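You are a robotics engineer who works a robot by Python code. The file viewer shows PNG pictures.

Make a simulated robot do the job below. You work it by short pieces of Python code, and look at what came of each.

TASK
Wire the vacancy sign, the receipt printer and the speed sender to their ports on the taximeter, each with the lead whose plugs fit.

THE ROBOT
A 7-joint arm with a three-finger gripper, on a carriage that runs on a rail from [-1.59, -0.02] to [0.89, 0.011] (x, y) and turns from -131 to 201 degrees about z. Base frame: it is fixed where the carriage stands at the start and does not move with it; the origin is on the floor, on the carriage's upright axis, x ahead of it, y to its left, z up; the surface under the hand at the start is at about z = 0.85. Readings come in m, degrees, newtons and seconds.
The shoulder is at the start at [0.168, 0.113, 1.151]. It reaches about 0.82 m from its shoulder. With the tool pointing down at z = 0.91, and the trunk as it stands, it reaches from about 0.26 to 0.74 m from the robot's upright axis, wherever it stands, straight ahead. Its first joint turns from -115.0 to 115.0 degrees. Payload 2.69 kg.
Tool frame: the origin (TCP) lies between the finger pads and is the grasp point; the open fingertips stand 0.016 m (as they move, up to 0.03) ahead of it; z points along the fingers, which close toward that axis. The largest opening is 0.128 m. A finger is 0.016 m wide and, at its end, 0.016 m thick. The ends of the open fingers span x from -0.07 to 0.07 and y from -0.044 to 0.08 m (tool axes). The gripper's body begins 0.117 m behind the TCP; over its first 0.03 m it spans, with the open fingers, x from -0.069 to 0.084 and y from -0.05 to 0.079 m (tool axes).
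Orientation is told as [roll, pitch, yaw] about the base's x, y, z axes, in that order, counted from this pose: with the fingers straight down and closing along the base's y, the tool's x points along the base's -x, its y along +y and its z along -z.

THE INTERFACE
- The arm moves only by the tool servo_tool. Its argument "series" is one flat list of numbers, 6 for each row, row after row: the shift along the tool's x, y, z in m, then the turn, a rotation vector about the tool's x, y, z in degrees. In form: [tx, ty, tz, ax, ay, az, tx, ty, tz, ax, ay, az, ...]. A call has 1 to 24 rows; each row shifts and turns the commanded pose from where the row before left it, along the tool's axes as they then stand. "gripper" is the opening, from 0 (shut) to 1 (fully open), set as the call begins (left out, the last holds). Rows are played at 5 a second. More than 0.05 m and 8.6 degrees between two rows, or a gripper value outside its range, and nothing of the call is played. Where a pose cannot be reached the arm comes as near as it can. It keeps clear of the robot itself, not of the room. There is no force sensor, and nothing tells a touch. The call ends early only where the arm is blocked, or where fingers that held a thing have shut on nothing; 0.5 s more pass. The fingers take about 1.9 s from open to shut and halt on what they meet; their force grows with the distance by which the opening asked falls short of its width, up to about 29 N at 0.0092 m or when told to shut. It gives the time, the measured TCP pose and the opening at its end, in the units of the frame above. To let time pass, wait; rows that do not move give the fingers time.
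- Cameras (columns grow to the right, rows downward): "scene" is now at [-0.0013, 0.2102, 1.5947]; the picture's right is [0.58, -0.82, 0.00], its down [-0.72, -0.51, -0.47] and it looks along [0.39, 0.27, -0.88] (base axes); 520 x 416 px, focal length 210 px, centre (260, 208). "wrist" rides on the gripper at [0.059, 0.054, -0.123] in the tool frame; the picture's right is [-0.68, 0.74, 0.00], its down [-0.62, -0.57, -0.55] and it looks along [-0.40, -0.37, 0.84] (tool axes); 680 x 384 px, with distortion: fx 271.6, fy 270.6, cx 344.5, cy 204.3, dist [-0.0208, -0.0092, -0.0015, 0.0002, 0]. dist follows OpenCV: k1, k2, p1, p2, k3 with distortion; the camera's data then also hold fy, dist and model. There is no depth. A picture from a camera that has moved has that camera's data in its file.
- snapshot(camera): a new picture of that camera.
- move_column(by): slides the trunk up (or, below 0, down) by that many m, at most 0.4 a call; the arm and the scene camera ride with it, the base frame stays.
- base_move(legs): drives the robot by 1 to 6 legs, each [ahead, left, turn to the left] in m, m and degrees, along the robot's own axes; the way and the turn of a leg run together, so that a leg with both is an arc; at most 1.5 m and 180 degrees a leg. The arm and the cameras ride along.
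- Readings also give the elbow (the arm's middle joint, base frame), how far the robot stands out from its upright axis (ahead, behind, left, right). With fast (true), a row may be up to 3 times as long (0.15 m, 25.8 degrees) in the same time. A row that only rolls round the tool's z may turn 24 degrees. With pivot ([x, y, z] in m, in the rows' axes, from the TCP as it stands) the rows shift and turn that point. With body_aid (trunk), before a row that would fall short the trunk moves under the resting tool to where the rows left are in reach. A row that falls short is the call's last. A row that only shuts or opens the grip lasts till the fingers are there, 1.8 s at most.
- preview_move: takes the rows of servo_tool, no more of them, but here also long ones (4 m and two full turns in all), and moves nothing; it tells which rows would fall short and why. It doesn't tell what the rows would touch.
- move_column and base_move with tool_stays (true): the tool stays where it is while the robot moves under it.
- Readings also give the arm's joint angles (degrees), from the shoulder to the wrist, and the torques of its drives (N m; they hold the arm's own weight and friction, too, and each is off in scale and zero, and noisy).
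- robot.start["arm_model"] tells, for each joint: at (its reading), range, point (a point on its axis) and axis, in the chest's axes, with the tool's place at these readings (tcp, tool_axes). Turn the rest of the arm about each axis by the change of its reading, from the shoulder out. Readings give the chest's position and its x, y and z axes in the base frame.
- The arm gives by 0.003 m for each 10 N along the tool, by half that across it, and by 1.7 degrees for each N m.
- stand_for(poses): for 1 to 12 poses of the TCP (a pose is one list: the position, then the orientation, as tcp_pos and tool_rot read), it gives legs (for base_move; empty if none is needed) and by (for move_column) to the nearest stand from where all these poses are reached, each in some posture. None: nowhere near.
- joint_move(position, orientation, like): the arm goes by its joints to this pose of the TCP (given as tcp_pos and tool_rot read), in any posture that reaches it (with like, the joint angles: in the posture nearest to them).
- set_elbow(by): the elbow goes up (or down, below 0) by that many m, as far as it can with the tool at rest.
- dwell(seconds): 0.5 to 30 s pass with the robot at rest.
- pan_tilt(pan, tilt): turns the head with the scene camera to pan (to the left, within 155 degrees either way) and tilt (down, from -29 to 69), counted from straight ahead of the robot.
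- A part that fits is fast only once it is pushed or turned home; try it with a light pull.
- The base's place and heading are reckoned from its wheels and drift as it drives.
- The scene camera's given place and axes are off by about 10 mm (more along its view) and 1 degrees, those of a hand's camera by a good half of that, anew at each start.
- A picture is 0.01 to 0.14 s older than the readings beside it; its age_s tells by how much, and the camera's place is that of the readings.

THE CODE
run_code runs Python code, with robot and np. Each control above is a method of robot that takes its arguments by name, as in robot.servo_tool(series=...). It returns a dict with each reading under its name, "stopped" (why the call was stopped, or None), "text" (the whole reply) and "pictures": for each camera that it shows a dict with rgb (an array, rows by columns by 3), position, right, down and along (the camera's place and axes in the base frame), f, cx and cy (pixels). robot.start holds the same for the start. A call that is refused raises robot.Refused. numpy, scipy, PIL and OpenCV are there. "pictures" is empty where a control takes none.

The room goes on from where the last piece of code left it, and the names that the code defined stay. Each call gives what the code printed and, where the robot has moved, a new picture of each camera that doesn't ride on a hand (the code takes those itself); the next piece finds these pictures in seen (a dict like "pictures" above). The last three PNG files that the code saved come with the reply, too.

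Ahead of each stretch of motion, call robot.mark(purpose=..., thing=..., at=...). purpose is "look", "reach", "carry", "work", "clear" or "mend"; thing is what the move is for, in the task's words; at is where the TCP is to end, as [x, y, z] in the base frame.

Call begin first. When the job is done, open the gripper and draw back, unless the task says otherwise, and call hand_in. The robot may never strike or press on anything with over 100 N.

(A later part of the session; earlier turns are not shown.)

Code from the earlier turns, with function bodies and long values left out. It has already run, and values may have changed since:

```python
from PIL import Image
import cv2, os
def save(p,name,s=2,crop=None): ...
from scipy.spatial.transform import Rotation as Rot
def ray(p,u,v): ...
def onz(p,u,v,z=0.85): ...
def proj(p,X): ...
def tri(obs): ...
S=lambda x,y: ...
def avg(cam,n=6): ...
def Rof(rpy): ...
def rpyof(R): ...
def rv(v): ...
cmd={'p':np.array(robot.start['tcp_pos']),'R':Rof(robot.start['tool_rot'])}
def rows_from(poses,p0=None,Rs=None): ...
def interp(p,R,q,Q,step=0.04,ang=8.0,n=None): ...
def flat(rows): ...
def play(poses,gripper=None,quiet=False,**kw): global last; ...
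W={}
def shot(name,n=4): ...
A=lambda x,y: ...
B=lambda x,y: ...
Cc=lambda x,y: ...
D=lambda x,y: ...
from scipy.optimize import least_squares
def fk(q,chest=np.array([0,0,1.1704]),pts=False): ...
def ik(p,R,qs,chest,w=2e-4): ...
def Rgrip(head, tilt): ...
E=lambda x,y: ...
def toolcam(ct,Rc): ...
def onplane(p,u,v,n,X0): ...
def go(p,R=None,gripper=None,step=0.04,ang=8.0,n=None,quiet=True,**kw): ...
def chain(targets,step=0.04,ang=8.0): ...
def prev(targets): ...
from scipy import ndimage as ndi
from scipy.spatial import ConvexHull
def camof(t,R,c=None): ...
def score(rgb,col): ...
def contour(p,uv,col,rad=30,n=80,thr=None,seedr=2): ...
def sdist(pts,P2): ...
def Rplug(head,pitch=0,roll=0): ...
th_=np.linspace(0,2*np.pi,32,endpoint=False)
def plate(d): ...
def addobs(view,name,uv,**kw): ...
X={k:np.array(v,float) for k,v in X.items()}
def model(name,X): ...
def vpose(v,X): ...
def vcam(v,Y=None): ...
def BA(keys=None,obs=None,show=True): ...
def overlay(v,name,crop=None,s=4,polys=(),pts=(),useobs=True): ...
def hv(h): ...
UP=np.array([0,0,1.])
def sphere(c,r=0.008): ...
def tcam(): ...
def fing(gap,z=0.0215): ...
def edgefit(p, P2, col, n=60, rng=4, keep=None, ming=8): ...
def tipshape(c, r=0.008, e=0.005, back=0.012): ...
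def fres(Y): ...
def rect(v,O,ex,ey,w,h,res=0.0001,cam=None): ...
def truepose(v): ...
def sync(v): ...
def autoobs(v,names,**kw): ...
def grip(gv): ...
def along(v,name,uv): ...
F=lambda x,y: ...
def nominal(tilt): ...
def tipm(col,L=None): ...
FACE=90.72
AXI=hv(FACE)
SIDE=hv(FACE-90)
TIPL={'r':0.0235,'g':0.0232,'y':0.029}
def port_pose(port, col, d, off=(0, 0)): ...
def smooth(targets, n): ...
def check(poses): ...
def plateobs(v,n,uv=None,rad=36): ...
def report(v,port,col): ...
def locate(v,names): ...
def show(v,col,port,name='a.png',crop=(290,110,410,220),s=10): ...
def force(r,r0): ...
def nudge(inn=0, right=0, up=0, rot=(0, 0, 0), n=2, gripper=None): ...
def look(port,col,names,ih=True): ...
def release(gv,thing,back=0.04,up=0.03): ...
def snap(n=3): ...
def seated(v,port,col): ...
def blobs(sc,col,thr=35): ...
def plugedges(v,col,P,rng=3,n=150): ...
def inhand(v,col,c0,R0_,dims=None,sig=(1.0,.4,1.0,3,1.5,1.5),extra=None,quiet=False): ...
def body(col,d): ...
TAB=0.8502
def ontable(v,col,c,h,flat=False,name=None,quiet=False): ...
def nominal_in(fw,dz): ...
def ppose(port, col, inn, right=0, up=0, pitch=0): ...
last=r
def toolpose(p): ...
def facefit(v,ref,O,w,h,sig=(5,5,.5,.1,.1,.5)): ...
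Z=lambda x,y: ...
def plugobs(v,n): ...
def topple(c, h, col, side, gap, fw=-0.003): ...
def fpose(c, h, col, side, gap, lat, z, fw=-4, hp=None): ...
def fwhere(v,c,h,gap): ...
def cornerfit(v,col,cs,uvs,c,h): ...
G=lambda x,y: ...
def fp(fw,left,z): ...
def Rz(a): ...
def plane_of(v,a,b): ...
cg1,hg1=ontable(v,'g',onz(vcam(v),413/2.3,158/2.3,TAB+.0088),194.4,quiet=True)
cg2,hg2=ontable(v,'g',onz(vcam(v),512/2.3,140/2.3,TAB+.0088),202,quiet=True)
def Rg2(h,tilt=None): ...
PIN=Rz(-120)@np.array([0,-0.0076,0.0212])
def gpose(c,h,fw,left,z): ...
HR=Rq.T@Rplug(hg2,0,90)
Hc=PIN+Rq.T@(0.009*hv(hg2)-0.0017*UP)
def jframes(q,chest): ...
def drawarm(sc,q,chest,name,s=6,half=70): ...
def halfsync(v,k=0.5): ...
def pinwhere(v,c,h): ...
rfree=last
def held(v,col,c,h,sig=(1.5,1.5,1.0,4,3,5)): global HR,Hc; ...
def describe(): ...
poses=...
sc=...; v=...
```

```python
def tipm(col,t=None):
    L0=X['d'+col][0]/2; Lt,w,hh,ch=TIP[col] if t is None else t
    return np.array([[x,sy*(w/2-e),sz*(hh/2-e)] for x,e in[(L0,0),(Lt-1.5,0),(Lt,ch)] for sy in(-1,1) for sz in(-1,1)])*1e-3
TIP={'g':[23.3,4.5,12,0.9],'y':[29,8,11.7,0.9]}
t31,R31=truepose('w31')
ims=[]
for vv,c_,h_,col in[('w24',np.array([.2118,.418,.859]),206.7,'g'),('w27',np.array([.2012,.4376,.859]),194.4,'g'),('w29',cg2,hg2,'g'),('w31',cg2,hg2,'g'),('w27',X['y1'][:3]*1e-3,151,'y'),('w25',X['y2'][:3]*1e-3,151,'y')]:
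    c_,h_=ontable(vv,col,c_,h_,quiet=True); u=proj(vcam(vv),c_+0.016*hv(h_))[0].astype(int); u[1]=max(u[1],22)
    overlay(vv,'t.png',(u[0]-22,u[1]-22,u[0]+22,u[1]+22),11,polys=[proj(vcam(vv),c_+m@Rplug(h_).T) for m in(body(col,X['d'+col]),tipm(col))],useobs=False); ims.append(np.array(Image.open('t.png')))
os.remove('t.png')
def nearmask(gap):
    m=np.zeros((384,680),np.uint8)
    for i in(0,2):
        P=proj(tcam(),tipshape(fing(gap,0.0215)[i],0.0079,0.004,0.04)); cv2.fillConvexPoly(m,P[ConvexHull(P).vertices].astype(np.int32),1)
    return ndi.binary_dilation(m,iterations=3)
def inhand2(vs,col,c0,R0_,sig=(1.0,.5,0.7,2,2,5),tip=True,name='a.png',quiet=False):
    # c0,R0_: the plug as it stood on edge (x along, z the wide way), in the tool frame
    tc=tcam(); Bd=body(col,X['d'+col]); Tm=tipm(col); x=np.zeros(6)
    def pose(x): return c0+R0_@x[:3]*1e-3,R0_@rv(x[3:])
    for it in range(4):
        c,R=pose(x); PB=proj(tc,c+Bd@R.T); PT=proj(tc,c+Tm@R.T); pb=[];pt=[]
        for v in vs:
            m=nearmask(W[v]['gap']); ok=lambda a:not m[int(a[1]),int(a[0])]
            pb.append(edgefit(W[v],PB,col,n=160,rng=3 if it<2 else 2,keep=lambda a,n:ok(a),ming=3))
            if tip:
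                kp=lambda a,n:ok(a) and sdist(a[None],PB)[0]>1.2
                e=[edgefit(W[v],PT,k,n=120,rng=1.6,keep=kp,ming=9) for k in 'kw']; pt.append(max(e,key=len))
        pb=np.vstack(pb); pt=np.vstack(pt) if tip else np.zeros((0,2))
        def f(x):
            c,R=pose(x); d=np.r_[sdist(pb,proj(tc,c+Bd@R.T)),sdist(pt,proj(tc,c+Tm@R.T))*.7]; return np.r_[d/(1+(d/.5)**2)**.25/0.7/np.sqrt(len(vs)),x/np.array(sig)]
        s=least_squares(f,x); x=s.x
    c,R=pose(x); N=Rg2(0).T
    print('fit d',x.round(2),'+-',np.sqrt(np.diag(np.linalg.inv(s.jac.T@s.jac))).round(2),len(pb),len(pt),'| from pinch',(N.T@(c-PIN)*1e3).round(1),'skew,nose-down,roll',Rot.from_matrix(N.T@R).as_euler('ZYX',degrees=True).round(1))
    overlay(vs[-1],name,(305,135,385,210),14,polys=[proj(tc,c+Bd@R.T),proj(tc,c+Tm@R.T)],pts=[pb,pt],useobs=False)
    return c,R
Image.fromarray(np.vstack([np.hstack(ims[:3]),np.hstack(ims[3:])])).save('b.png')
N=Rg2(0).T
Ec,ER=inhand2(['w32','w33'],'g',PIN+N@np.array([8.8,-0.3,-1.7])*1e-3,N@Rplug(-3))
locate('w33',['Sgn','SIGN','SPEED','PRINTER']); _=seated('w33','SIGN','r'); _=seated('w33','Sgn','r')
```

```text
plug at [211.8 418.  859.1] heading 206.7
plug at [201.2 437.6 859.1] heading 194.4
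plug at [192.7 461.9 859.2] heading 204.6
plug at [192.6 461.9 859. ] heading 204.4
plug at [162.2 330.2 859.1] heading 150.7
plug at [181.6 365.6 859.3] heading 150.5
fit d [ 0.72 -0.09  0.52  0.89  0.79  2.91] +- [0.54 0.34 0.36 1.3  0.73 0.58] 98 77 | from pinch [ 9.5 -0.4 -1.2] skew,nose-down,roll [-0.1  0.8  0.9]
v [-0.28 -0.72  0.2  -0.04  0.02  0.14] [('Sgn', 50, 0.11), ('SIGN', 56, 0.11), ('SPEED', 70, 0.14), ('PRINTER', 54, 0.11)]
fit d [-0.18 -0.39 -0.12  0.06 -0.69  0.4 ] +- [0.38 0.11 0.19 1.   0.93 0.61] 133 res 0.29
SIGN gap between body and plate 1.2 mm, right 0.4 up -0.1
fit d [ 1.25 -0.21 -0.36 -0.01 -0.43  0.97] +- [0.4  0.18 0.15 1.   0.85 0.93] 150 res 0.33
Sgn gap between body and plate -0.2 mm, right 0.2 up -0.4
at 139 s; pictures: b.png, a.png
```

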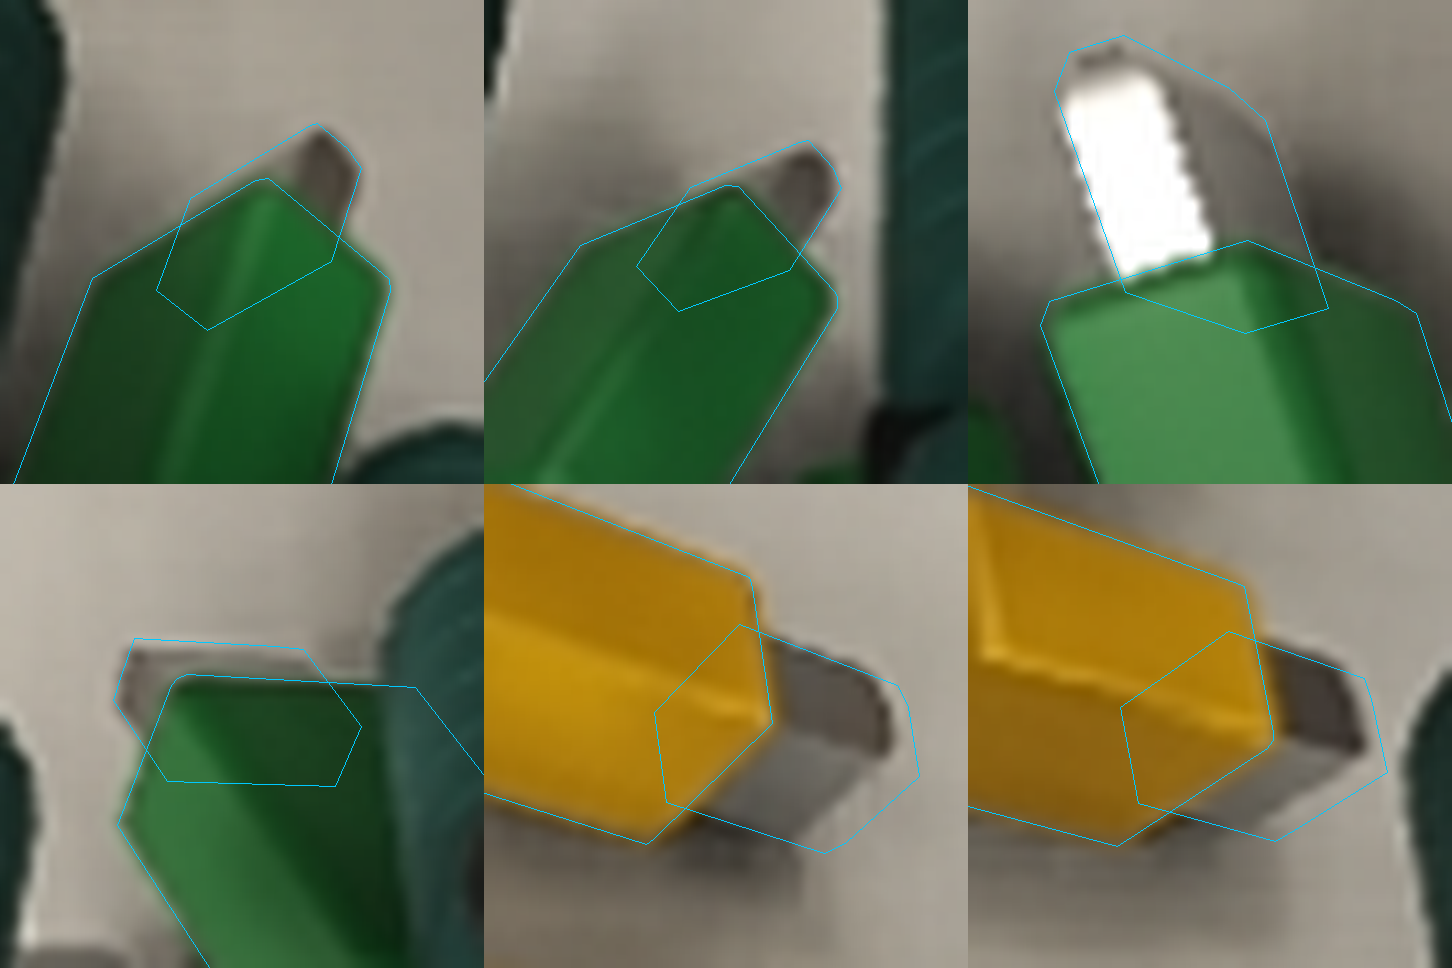

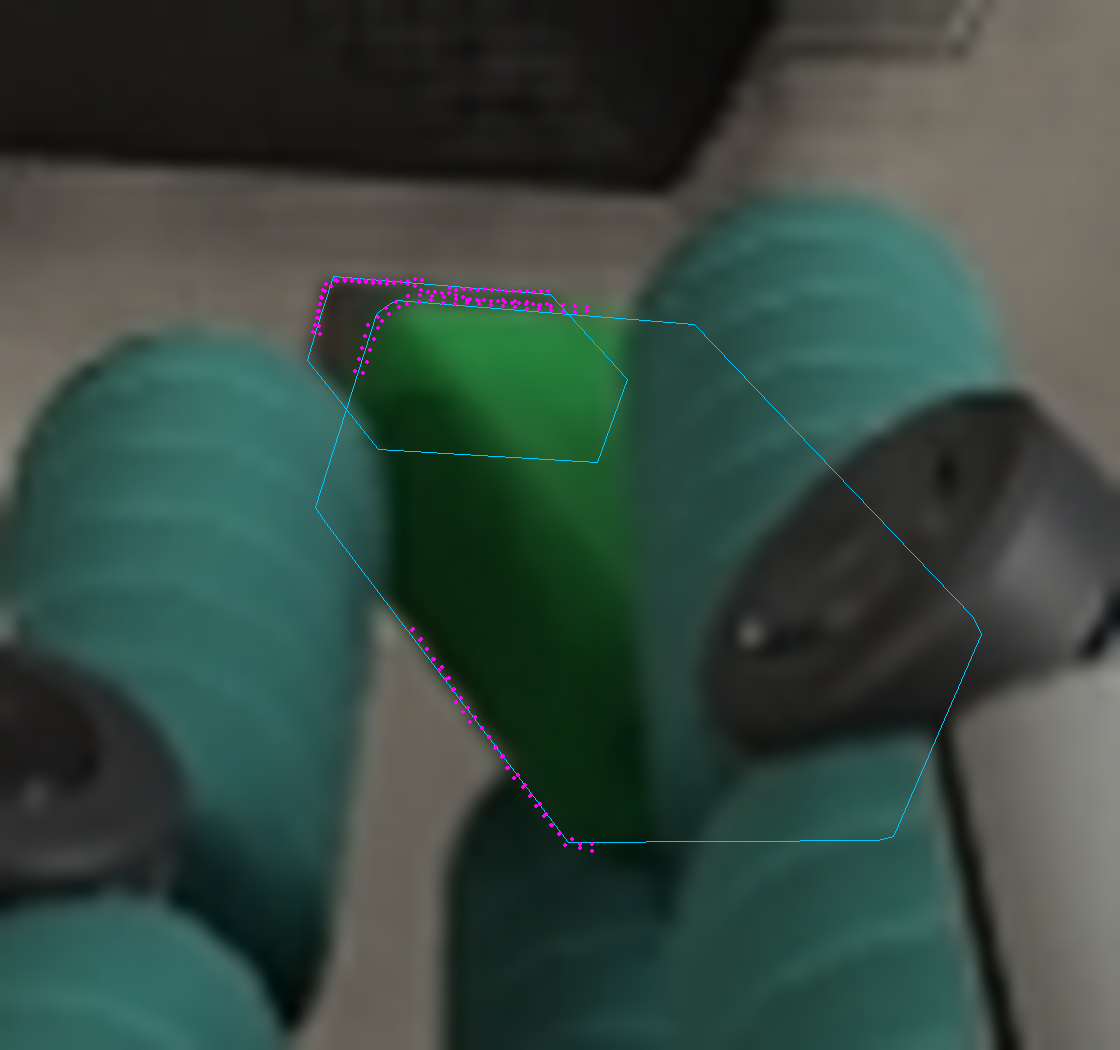

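```python
TIP={'g':[22.4,4.3,12,0.9],'y':[26.7,8,11.7,0.9]}; TIPL.update(g=0.0224,y=0.0267)
print('known: skew -6.1'); _=inhand2(['w31'],'g',R31.T@(cg2-t31),R31.T@Rplug(hg2),name='b.png')
for vs in(['w32'],['w33'],['w32','w33']):
    _=inhand2(vs,'g',PIN+N@np.array([8.8,-0.3,-1.7])*1e-3,N@Rplug(-3),tip=False)
    Ec,ER=inhand2(vs,'g',PIN+N@np.array([8.8,-0.3,-1.7])*1e-3,N@Rplug(-3))
def clearance(p,R):
    bodyp=np.array([[0.05*np.cos(t),0.05*np.sin(t),z] for t in th_ for z in(-0.117,-0.17)])
    bx=np.array([hv(150)*0.071+hv(240)*s*0.015+[0,0,z] for s in(-1,1) for z in(-0.117,-0.16)])
    return ((p+bodyp@R.T)[:,2].min()-TAB)*1e3,((p+bx@R.T)[:,2].min()-TAB)*1e3,((p-0.28*R[:,2])[2]-0.047-TAB)*1e3
Hc,HR=Ec,ER@rv([90,0,0])
def ppose(port,col,inn,right=0,up=0,pitch=0,roll=0,yaw=0):
    # mm and degrees; turns are about the middle of the metal tip; pitch raises the nose, roll>0 is clockwise from behind
    p,R=port_pose(port,col,-inn*1e-3,(right*1e-3,up*1e-3)); pv=Hc+HR[:,0]*(TIPL[col]-0.002)
    Q=rv(UP*yaw)@rv(SIDE*pitch)@rv(AXI*roll)@R; return p+R@pv-Q@pv,Q
for pitch in(0,-2,-3,-4,-5):
    print(pitch,[np.round(clearance(*ppose('PRINTER','g',5,0,0,pitch,ro)),1) for ro in(0,2,4)])
```

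```text
known: skew -6.1
fit d [ 0.09  0.   -0.15  0.17 -0.87 -0.44] +- [0.47 0.35 0.34 1.16 0.57 0.48] 80 53 | from pinch [10.7  0.7 -5.1] skew,nose-down,roll [-6.3 -1.   0.2]
fit d [ 0.53 -0.01  0.27 -0.03  0.42  0.87] +- [0.54 0.35 0.36 1.56 1.19 1.  ] 48 0 | from pinch [ 9.3 -0.3 -1.4] skew,nose-down,roll [-2.1  0.4 -0. ]
fit d [ 0.54  0.07  0.31  0.66 -1.01  0.35] +- [0.56 0.34 0.36 1.46 0.89 0.84] 49 16 | from pinch [ 9.3 -0.3 -1.4] skew,nose-down,roll [-2.7 -1.   0.7]
fit d [ 0.99 -0.12  0.38 -0.04  0.35  1.53] +- [0.54 0.35 0.36 1.53 1.11 0.88] 50 0 | from pinch [ 9.8 -0.5 -1.3] skew,nose-down,roll [-1.5  0.4 -0. ]
fit d [ 0.94 -0.09  0.44  0.45 -0.7   1.45] +- [0.54 0.34 0.36 1.42 0.78 0.75] 49 17 | from pinch [ 9.7 -0.4 -1.3] skew,nose-down,roll [-1.6 -0.7  0.4]
fit d [ 0.71 -0.06  0.31  0.07  0.38  1.07] +- [0.54 0.35 0.36 1.56 1.18 0.98] 100 0 | from pinch [ 9.5 -0.4 -1.4] skew,nose-down,roll [-1.9  0.4  0.1]
fit d [ 0.78 -0.01  0.38  0.52 -0.76  1.03] +- [0.55 0.34 0.36 1.48 0.81 0.77] 100 34 | from pinch [ 9.6 -0.4 -1.3] skew,nose-down,roll [-2.  -0.8  0.5]
0 [array([-2.5, 34. ,  4.5]), array([ 0. , 34.4,  9.9]), array([ 2.6, 34.9, 15.2])]
-2 [array([ 2.7, 40.4, 14.7]), array([ 5.3, 40.8, 20. ]), array([ 7.9, 41.2, 25.3])]
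-3 [array([ 5.3, 43.5, 19.7]), array([ 8. , 44. , 25.1]), array([10.5, 44.4, 30.4])]
-4 [array([ 7.9, 46.7, 24.8]), array([10.6, 47.2, 30.1]), array([13.2, 47.6, 35.4])]
-5 [array([10.5, 49.9, 29.8]), array([13.3, 50.3, 35.1]), array([15.9, 50.8, 40.4])]
at 139 s; pictures: b.png, a.png
```

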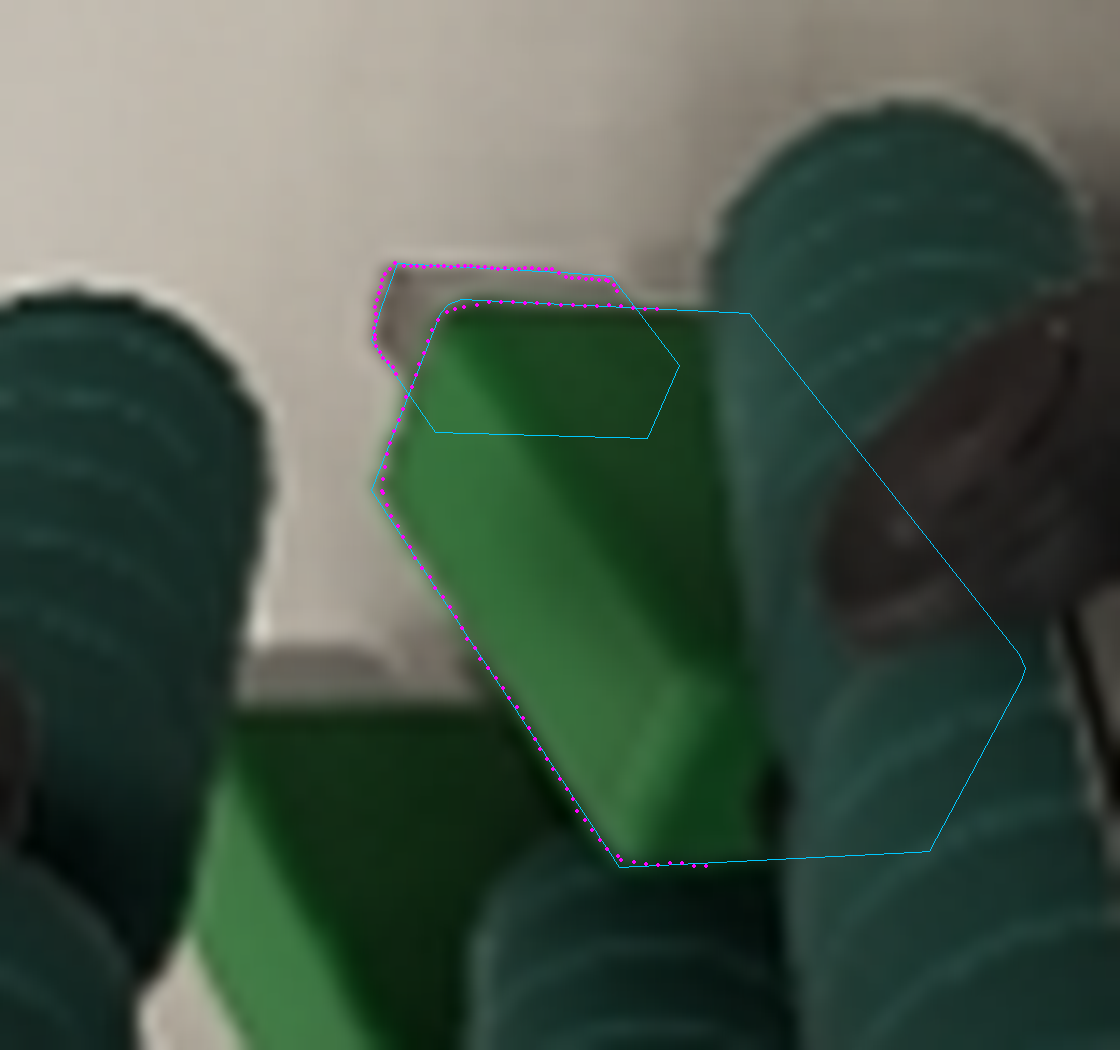

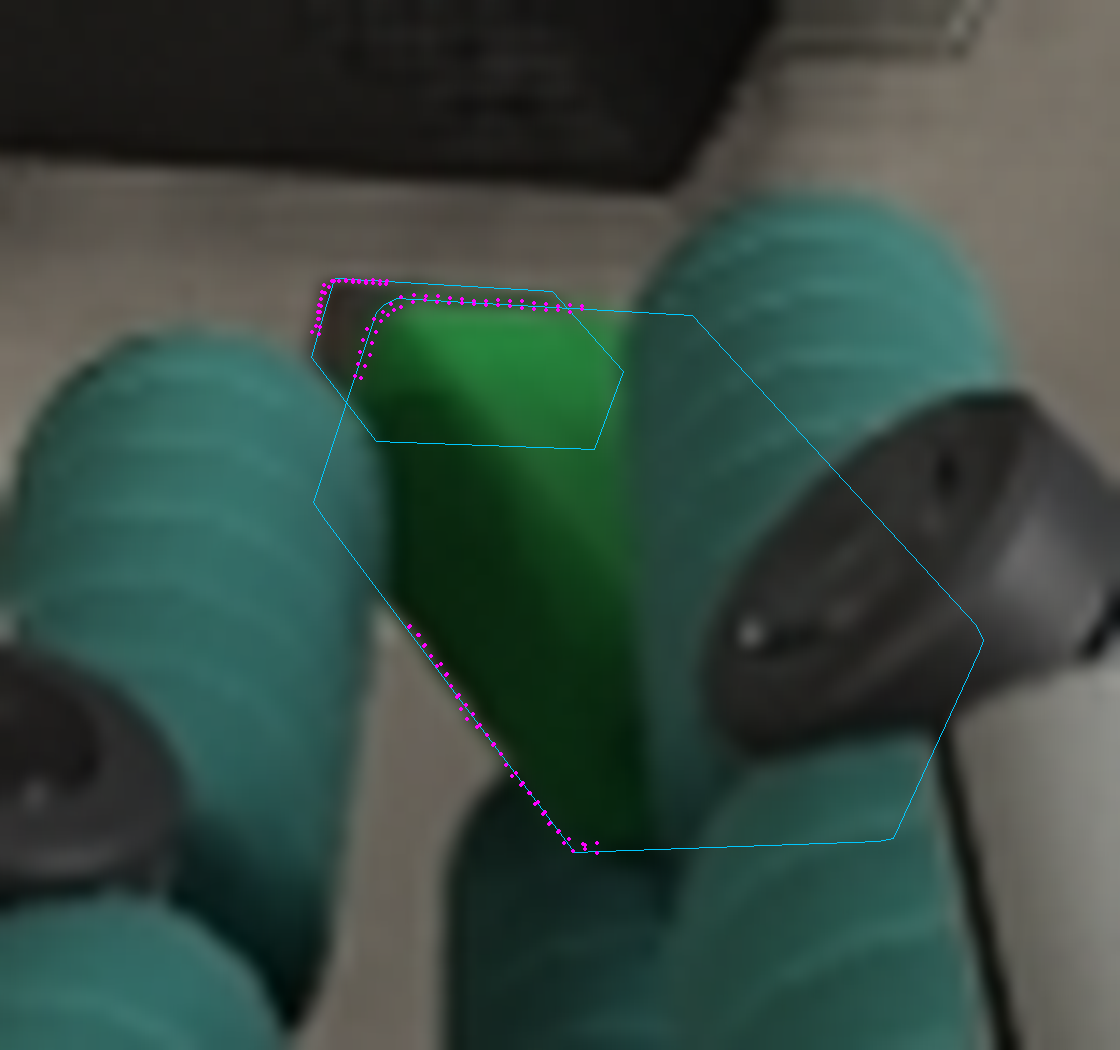

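```python
halfsync('w33')
PI,RO=-3.5,2.5
poses=smooth([ppose('PRINTER','g',-50,-15,50,-10,8,8),ppose('PRINTER','g',-24,0,8,-7,RO),ppose('PRINTER','g',-17,0,1,-5,RO)],11)+[ppose('PRINTER','g',-14,0,0,-4.5,RO)]; print(len(poses))
if check(poses):
    r=play(poses); rfree=r; v=snap(); save(W[v],'b.png',2)
    sc=avg('scene',3); save(sc,'c.png',7,(107,134,317,314))
    locate(v,['PRINTER','SPEED','Prn']); report(v,'PRINTER','g')
    Ec2,ER2=inhand2([v],'g',Ec,ER)
```

```text
12
every row is in reach
time_s: 142.1
tcp_pos: [0.5178, 0.6063, 0.8984]
tool_rot: [82.3, 28.3, -31.9]
finger_gap: 0.0159
joint angles: [-56.2, -35.8, 85.4, 118.5, 163.1, 130.9, -97.0]
joint torques: [-0.52, 0.4, -13.96, -0.59, 0.47, 1.47, -0.01]
elbow: [0.3843, 0.4228, 1.1587]
joints allow a turn about the tool's z of: [280.0, -70.0]
trunk travel left (down, up): [-0.788, 0.202]
robot x, y, heading: [0.2449, 0.0033, -0.3]
stands out: [0.855, 2.048, 0.639, 0.218]
chest position: [0.2478, 0.0038, 1.1715]
chest axes: [[1.0, -0.0032, 0.0002], [0.0032, 1.0, -0.0001], [-0.0002, 0.0001, 1.0]]
head pan, tilt: [35.2, 61.7]
cmd [0.5196 0.6064 0.8988] [ 82.4445  28.4353 -31.7809] meas-cmd mm [-1.8373 -0.1151 -0.3639] deg [-0.18 -0.05 -0.05] gap 0.0159
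w34
v [ 0.04 -0.56 -0.09  0.01  0.07  0.07] [('PRINTER', 54, 0.14), ('SPEED', 75, 0.11), ('Prn', 64, 0.03)]
tip rel port: right -1.33 up -1.10 in -14.96 ang [ 2.57  4.63 -0.1 ]
fit d [ 0.15  0.   -0.08  0.82 -0.86  0.78] +- [0.55 0.34 0.38 1.45 0.87 0.75] 45 16 | from pinch [ 9.7 -0.4 -1.4] skew,nose-down,roll [-1.2 -1.6  1.3]
at 142 s; pictures: scene, b.png, c.png, a.png
```

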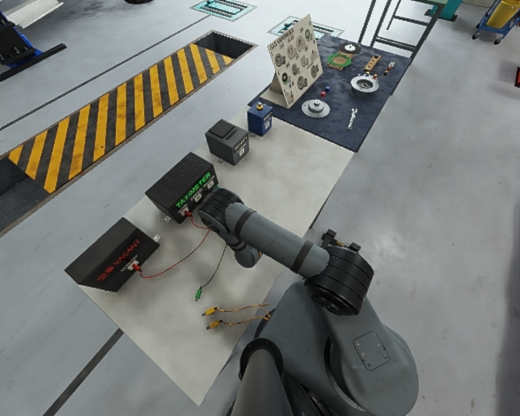

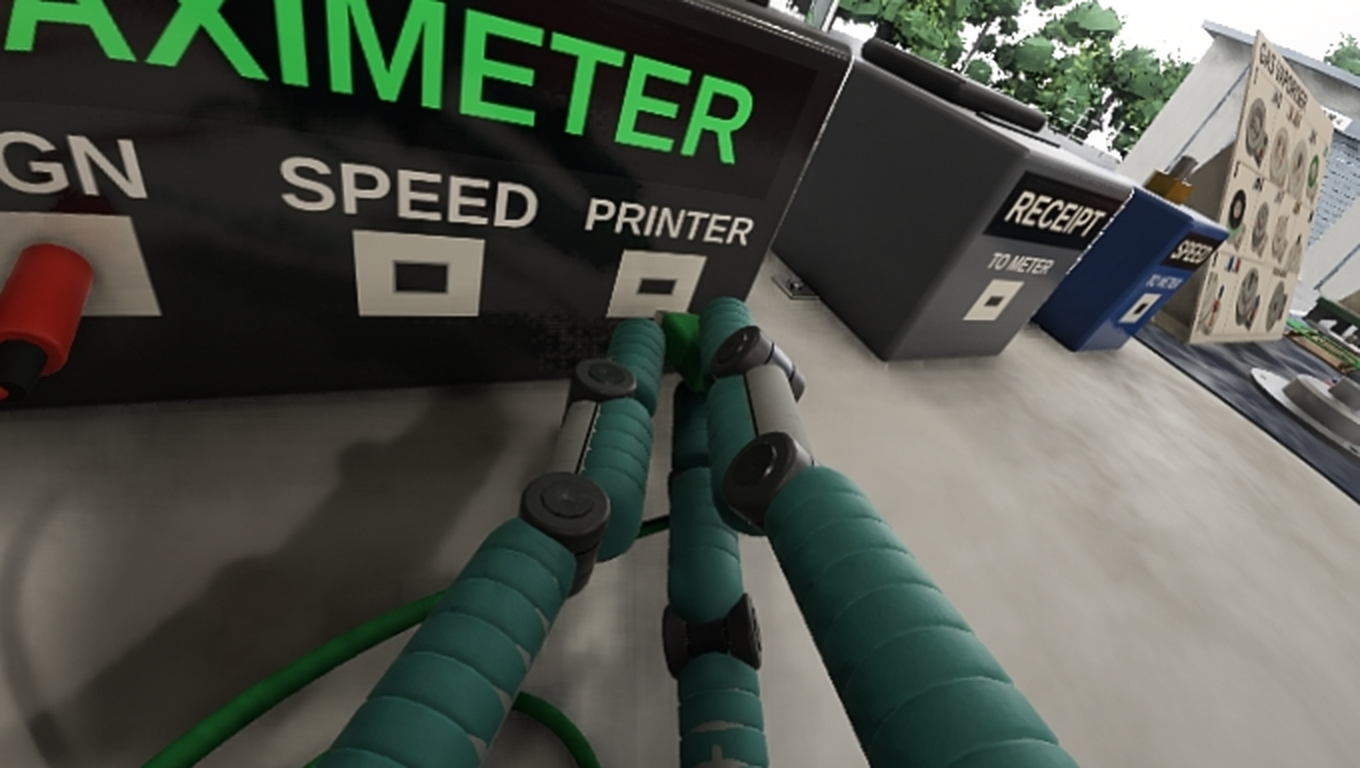

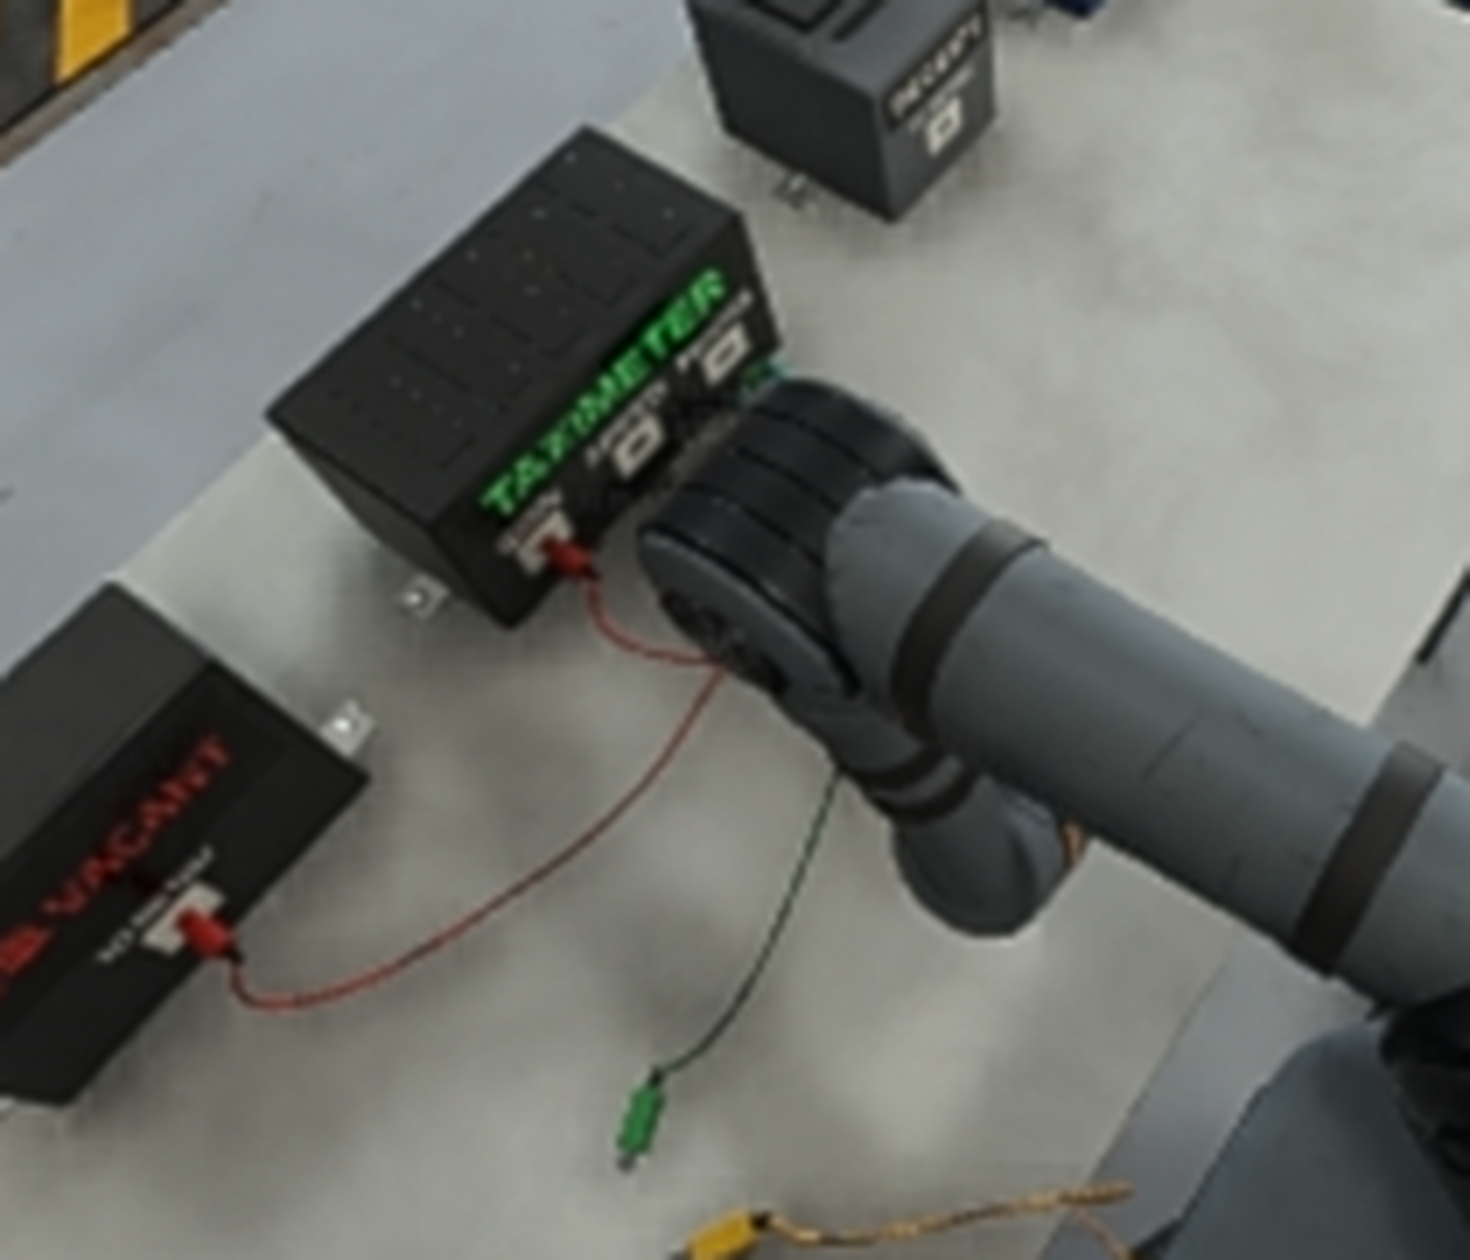

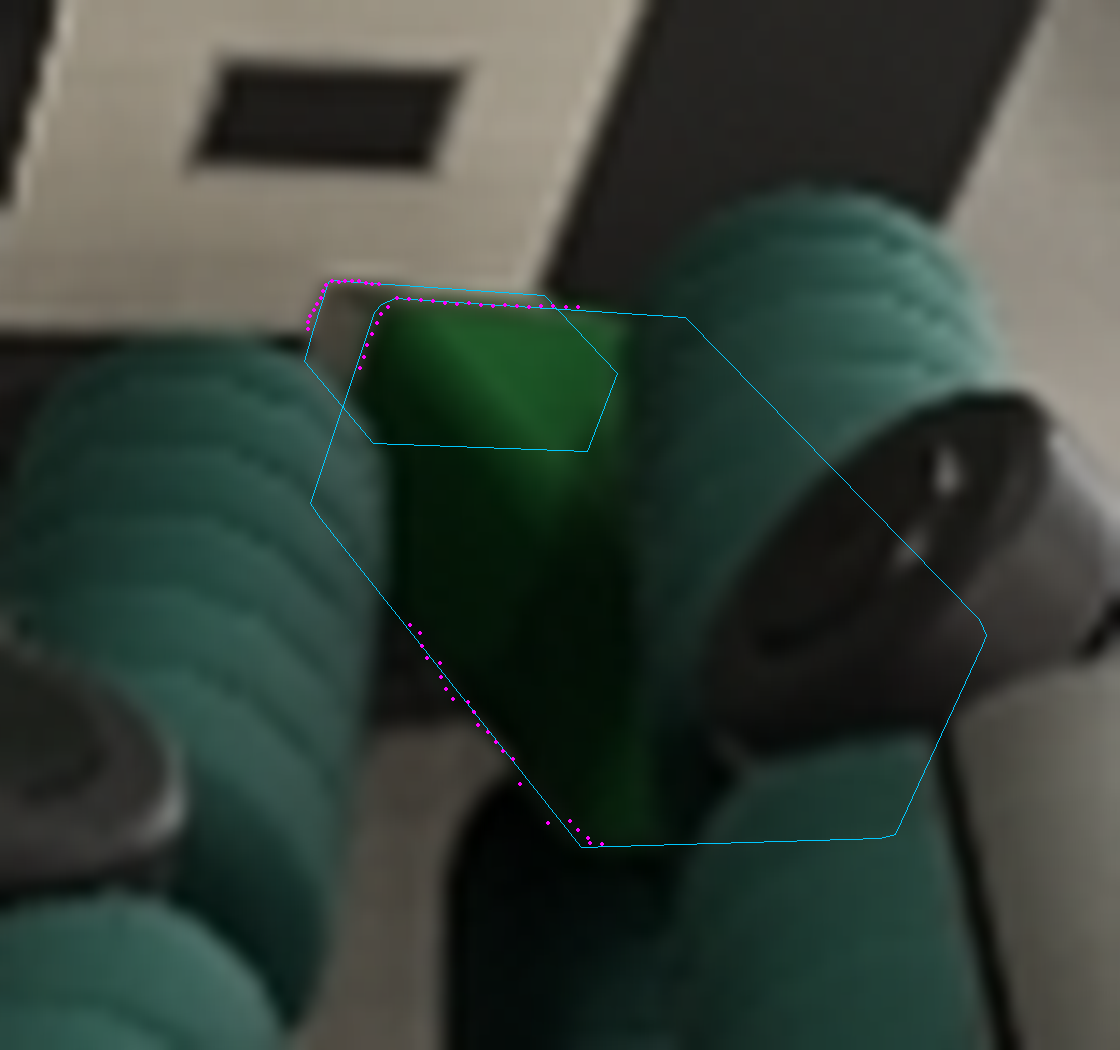

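```python
Ec,ER=inhand2(['w33','w34'],'g',PIN+N@np.array([8.8,-0.3,-1.7])*1e-3,N@Rplug(-2)); Hc,HR=Ec,ER@rv([90,0,0])
plateobs(v,'Snd'); plateobs(v,'SIGN')
BA(show=False)
for k in['cal','dSIGN','face','SIGN','SPEED','PRINTER','Prn','Snd','v_w34']: print(k,X[k].round(2))
Ec,ER=inhand2(['w33','w34'],'g',PIN+N@np.array([8.8,-0.3,-1.7])*1e-3,N@Rplug(-2)); Hc,HR=Ec,ER@rv([90,0,0]); report(v,'PRINTER','g')
HOLE={'g':(14,6.4),'y':(13.6,9.8)}
def look2(port,col,names,fit=True):
    v=snap(); force(last,rfree); locate(v,names); report(v,port,col); t,Rt=truepose(v); print('clearance',np.round(clearance(t,Rt),1),last['joint angles'])
    if fit:
        try:
            c,R=inhand2([v],col,Ec,ER,sig=(2,.6,1.5,3,5,5),tip=False,name='b.png'); d=(t+Rt@(c+R[:,0]*TIPL[col])-X[port][:3]*1e-3)*1000
            print('seen plug tip: right %.2f up %.2f in %.2f'%(d@SIDE,d[2],d@AXI),np.degrees(Rot.from_matrix(Rplug(FACE).T@Rt@R@rv([90,0,0])).as_rotvec()).round(2)); os.remove('b.png')
        except Exception as e: print('fit failed',repr(e)[:80])
    W['tmp']=dict(W[v]); W['tmp']['rgb']=(255*(W[v]['rgb']/255.)**0.6).astype(np.uint8)
    overlay('tmp','a.png',(290,115,390,205),11,polys=[proj(tcam(),Ec+m@ER.T) for m in(body(col,X['d'+col]),tipm(col))]+[proj(vcam(v),X[port]*1e-3+plate(HOLE[col])@Rplug(FACE).T)],useobs=False); del W['tmp']
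    return v
sync(v)
check([ppose('PRINTER','g',a,0,0,PI,RO) for a in(-2.5,10,22,5,-30)])
r=go(*ppose('PRINTER','g',-2.5,0,0,PI,RO),n=4); rfree=r; v=look2('PRINTER','g',['PRINTER','SPEED','Prn'])
```

```text
fit d [ 0.93 -0.07  0.39  0.67 -0.91  0.66] +- [0.55 0.34 0.36 1.44 0.82 0.72] 96 34 | from pinch [ 9.7 -0.4 -1.3] skew,nose-down,roll [-1.3 -0.9  0.7]
cal [-2.92 -1.45  3.54 -0.25 -0.32  0.51]
dSIGN [32.21 26.24]
face [90.65]
SIGN [386.83 665.81 894.01]
SPEED [461.99 666.65 893.98]
PRINTER [537.1  667.54 894.04]
Prn [751.32 669.91 894.42]
Snd [960.84 672.32 894.01]
v_w34 [-0.22 -0.54 -0.16  0.01 -0.02  0.04]
fit d [ 1.03 -0.16  0.28  0.75 -0.87  0.74] +- [0.55 0.34 0.36 1.44 0.82 0.73] 96 34 | from pinch [ 9.8 -0.5 -1.4] skew,nose-down,roll [-1.3 -0.9  0.7]
tip rel port: right -1.45 up -1.23 in -14.96 ang [ 2.73  5.32 -0.02]
every row is in reach
cmd [0.5193 0.6178 0.8974] [ 84.2417  29.1268 -31.0356] meas-cmd mm [-0.1749  1.2605  0.2895] deg [ 0.03 -0.05  0.11] gap 0.0159
w35
force by hand: right 0.0 up 0.0 in 0.0 [0. 0. 0. 0. 0. 0. 0.]
v [-0.07 -0.16  0.16  0.01 -0.    0.08] [('PRINTER', 34, 0.14), ('SPEED', 75, 0.12), ('Prn', 64, 0.05)]
tip rel port: right -1.05 up -0.34 in -1.37 ang [2.43 3.55 0.1 ]
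clearance [ 7.6 43.4 24.6] [-60.9, -28.2, 86.6, 115.7, 159.2, 132.5, -99.2]
fit d [-0.13  0.06  0.12  0.69  2.13  0.12] +- [0.84 0.5  0.57 2.08 2.21 1.29] 36 0 | from pinch [ 9.7 -0.4 -1.3] skew,nose-down,roll [-1.1  1.2  1.4]
seen plug tip: right -0.35 up -0.47 in -1.52 [ 3.05  3.71 -2.04]
at 144 s; pictures: scene, a.png
```

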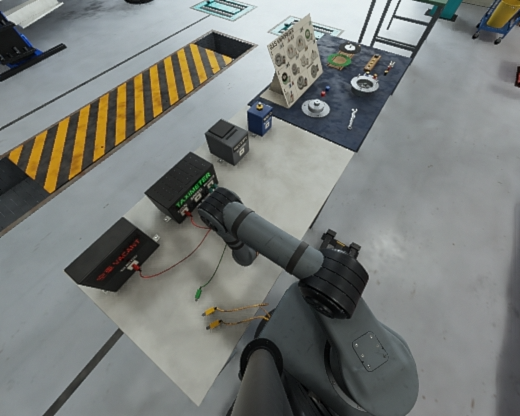

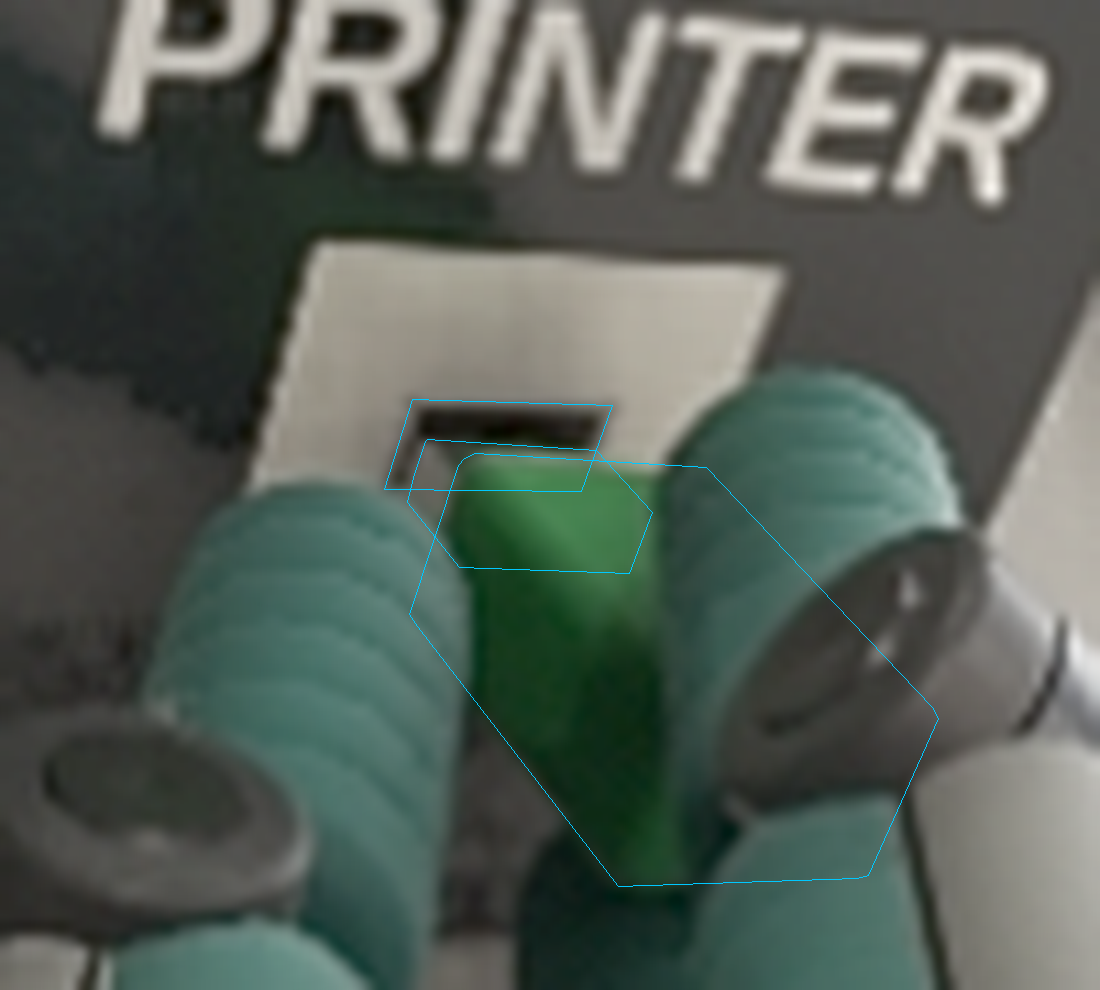

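```python
sync(v)
robot.mark(purpose='work',thing='green lead, first plug, into the PRINTER port',at=list(ppose('PRINTER','g',8.5,0,0,PI,RO)[0]))
prof=[(-0.5,0,0,0),(1.5,0,0,0),(4,-0.1,0,0.1),(8,-1,0,.4),(12,-2,0,.7)]
r=play([ppose('PRINTER','g',a,b,c_,PI,RO,y) for a,b,c_,y in prof],quiet=True); v=look2('PRINTER','g',['PRINTER','SPEED','Prn'])
```

```text
cmd [0.5176 0.6321 0.8974] [ 84.2417  29.1268 -30.3356] meas-cmd mm [ 2.2535 -8.3981  1.0895] deg [ 0.13  0.12 -0.89] gap 0.0159
w36
force by hand: right 2.2 up -0.0 in 16.1 [-2.45 -2.01 -4.61 -4.23 -1.64 -0.8   0.08]
v [-0.52 -0.48 -0.87 -0.02  0.02  0.08] [('PRINTER', 28, 0.08), ('SPEED', 74, 0.09), ('Prn', 64, 0.07)]
tip rel port: right -0.25 up 0.50 in 3.11 ang [ 2.65  3.37 -0.17]
clearance [ 8.3 43.7 25.1] [-67.9, -17.2, 86.9, 115.7, 154.5, 133.8, -101.2]
fit d [-0.09  0.05  0.07  0.17  2.59 -0.34] +- [0.83 0.5  0.57 2.15 1.98 1.13] 35 0 | from pinch [ 9.7 -0.4 -1.3] skew,nose-down,roll [-1.6  1.7  0.9]
seen plug tip: right 0.70 up 0.54 in 2.99 [ 2.74  3.08 -2.77]
at 145 s; pictures: scene, a.png
```

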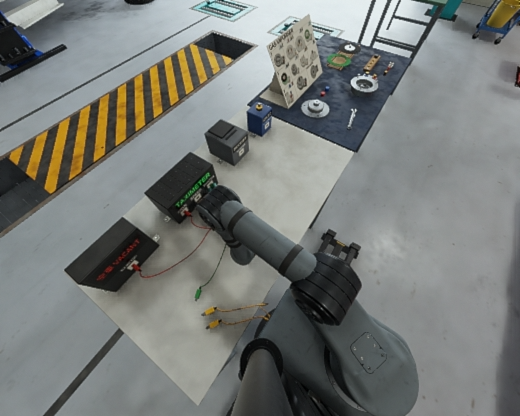

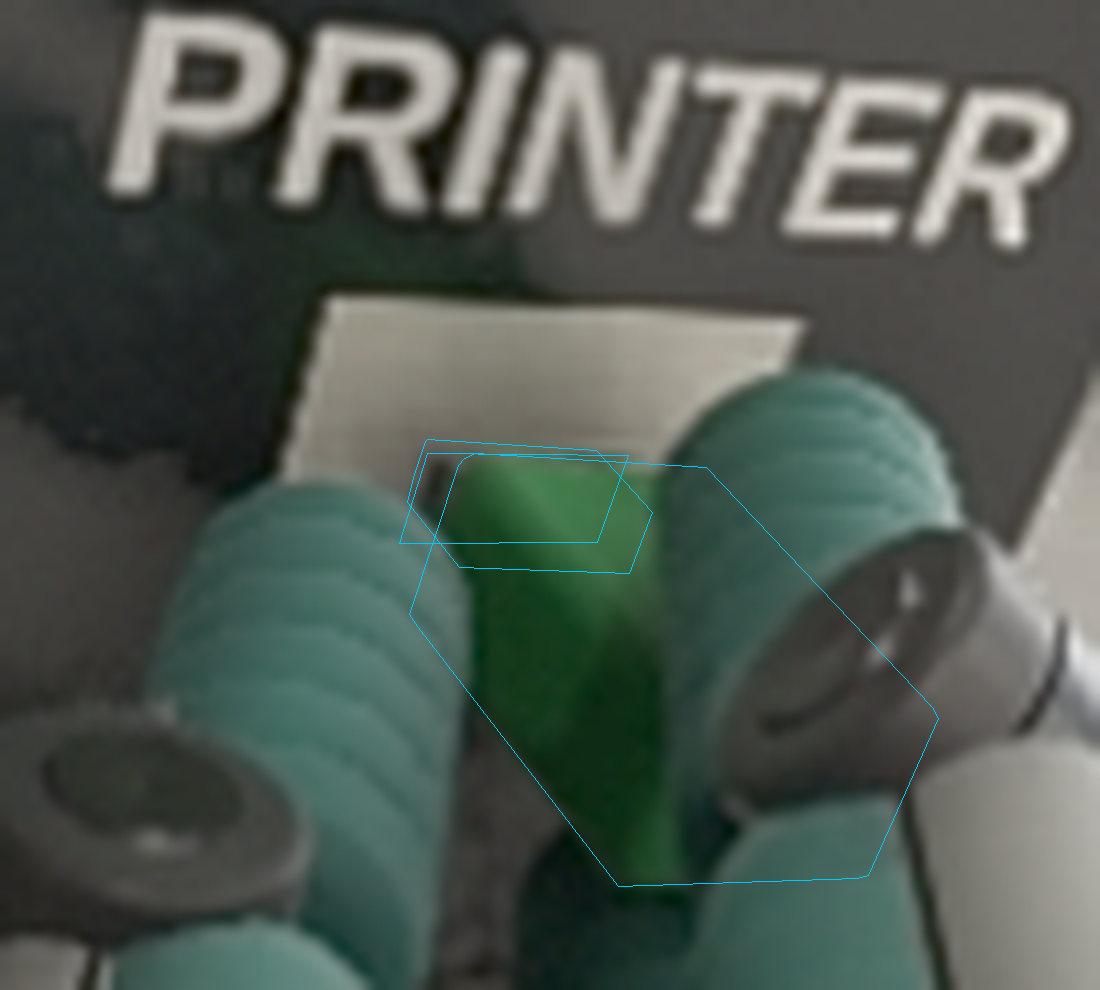

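```python
prof=[(15,-3,0,.9),(18,-3.7,0,1.1),(21,-4.2,0,1.3)]
r=play([ppose('PRINTER','g',a,b,c_,PI,RO,y) for a,b,c_,y in prof],quiet=True); v=look2('PRINTER','g',['PRINTER','SPEED','Prn'])
```

```text
cmd [0.5158 0.6409 0.8974] [ 84.2417  29.1268 -29.7356] meas-cmd mm [  3.8898 -12.9908   0.7895] deg [-0.17 -0.05 -2.1 ] gap 0.0159
w37
force by hand: right 2.4 up -0.1 in 26.2 [-4.28 -3.76 -7.04 -6.9  -3.2  -1.4  -0.02]
v [-0.66  0.1  -0.28 -0.   -0.    0.1 ] [('PRINTER', 21, 0.11), ('SPEED', 73, 0.07), ('Prn', 64, 0.08)]
tip rel port: right 0.02 up 0.36 in 7.94 ang [ 2.56  3.64 -0.71]
clearance [ 8.8 44.4 26.1] [-69.3, -15.5, 86.5, 114.5, 156.7, 130.8, -99.9]
fit d [-0.42 -0.06 -0.17  0.64 -2.98 -0.12] +- [0.92 0.5  0.58 2.   3.   2.05] 36 0 | from pinch [ 9.4 -0.5 -1.6] skew,nose-down,roll [-1.4 -3.9  1.4]
seen plug tip: right -0.98 up 0.54 in 7.51 [3.29 3.45 2.25]
at 146 s; pictures: scene, a.png
```

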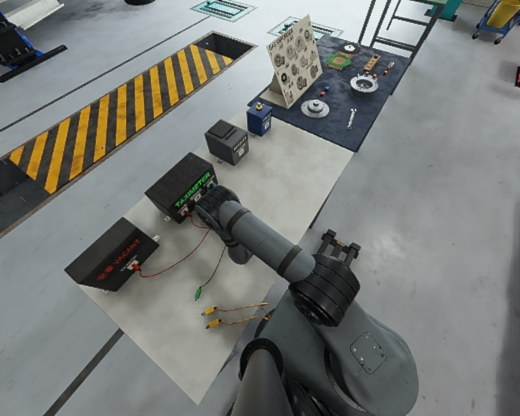

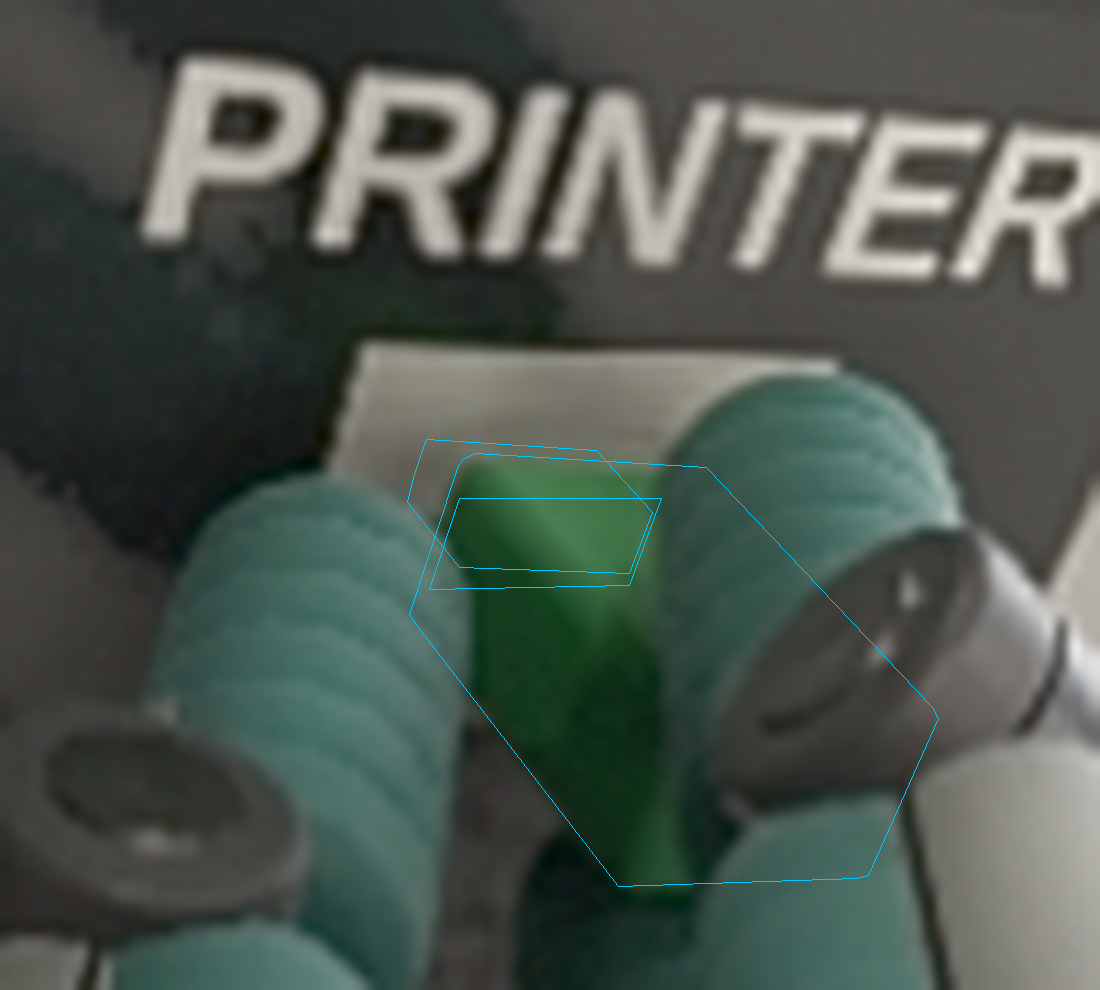

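```python
r=go(*ppose('PRINTER','g',4.3,0.6,0,PI,RO),n=4); v=look2('PRINTER','g',['PRINTER','SPEED','Prn'])
```

```text
cmd [0.5198 0.6246 0.8974] [ 84.2417  29.1268 -31.0356] meas-cmd mm [0.1106 2.9535 0.2895] deg [ 0.36 -0.01 -0.14] gap 0.0159
w38
force by hand: right -0.5 up -1.5 in -2.4 [ 0.96  0.06  2.18  0.87  0.03 -0.16 -0.07]
v [-0.5   0.17 -0.25 -0.01 -0.03  0.1 ] [('PRINTER', 21, 0.16), ('SPEED', 74, 0.07), ('Prn', 64, 0.06)]
tip rel port: right -0.17 up 0.38 in 7.82 ang [ 2.52  3.1  -0.14]
clearance [ 7.3 42.7 23.3] [-68.1, -16.9, 87.0, 114.9, 154.7, 133.5, -101.2]
fit d [-0.32  0.03 -0.04  0.02 -0.27 -0.01] +- [0.83 0.5  0.57 2.03 1.88 1.19] 39 0 | from pinch [ 9.5 -0.5 -1.5] skew,nose-down,roll [-1.3 -1.1  0.8]
seen plug tip: right -0.23 up 0.38 in 7.50 [2.54 3.08 0.12]
at 147 s; pictures: scene, a.png
```

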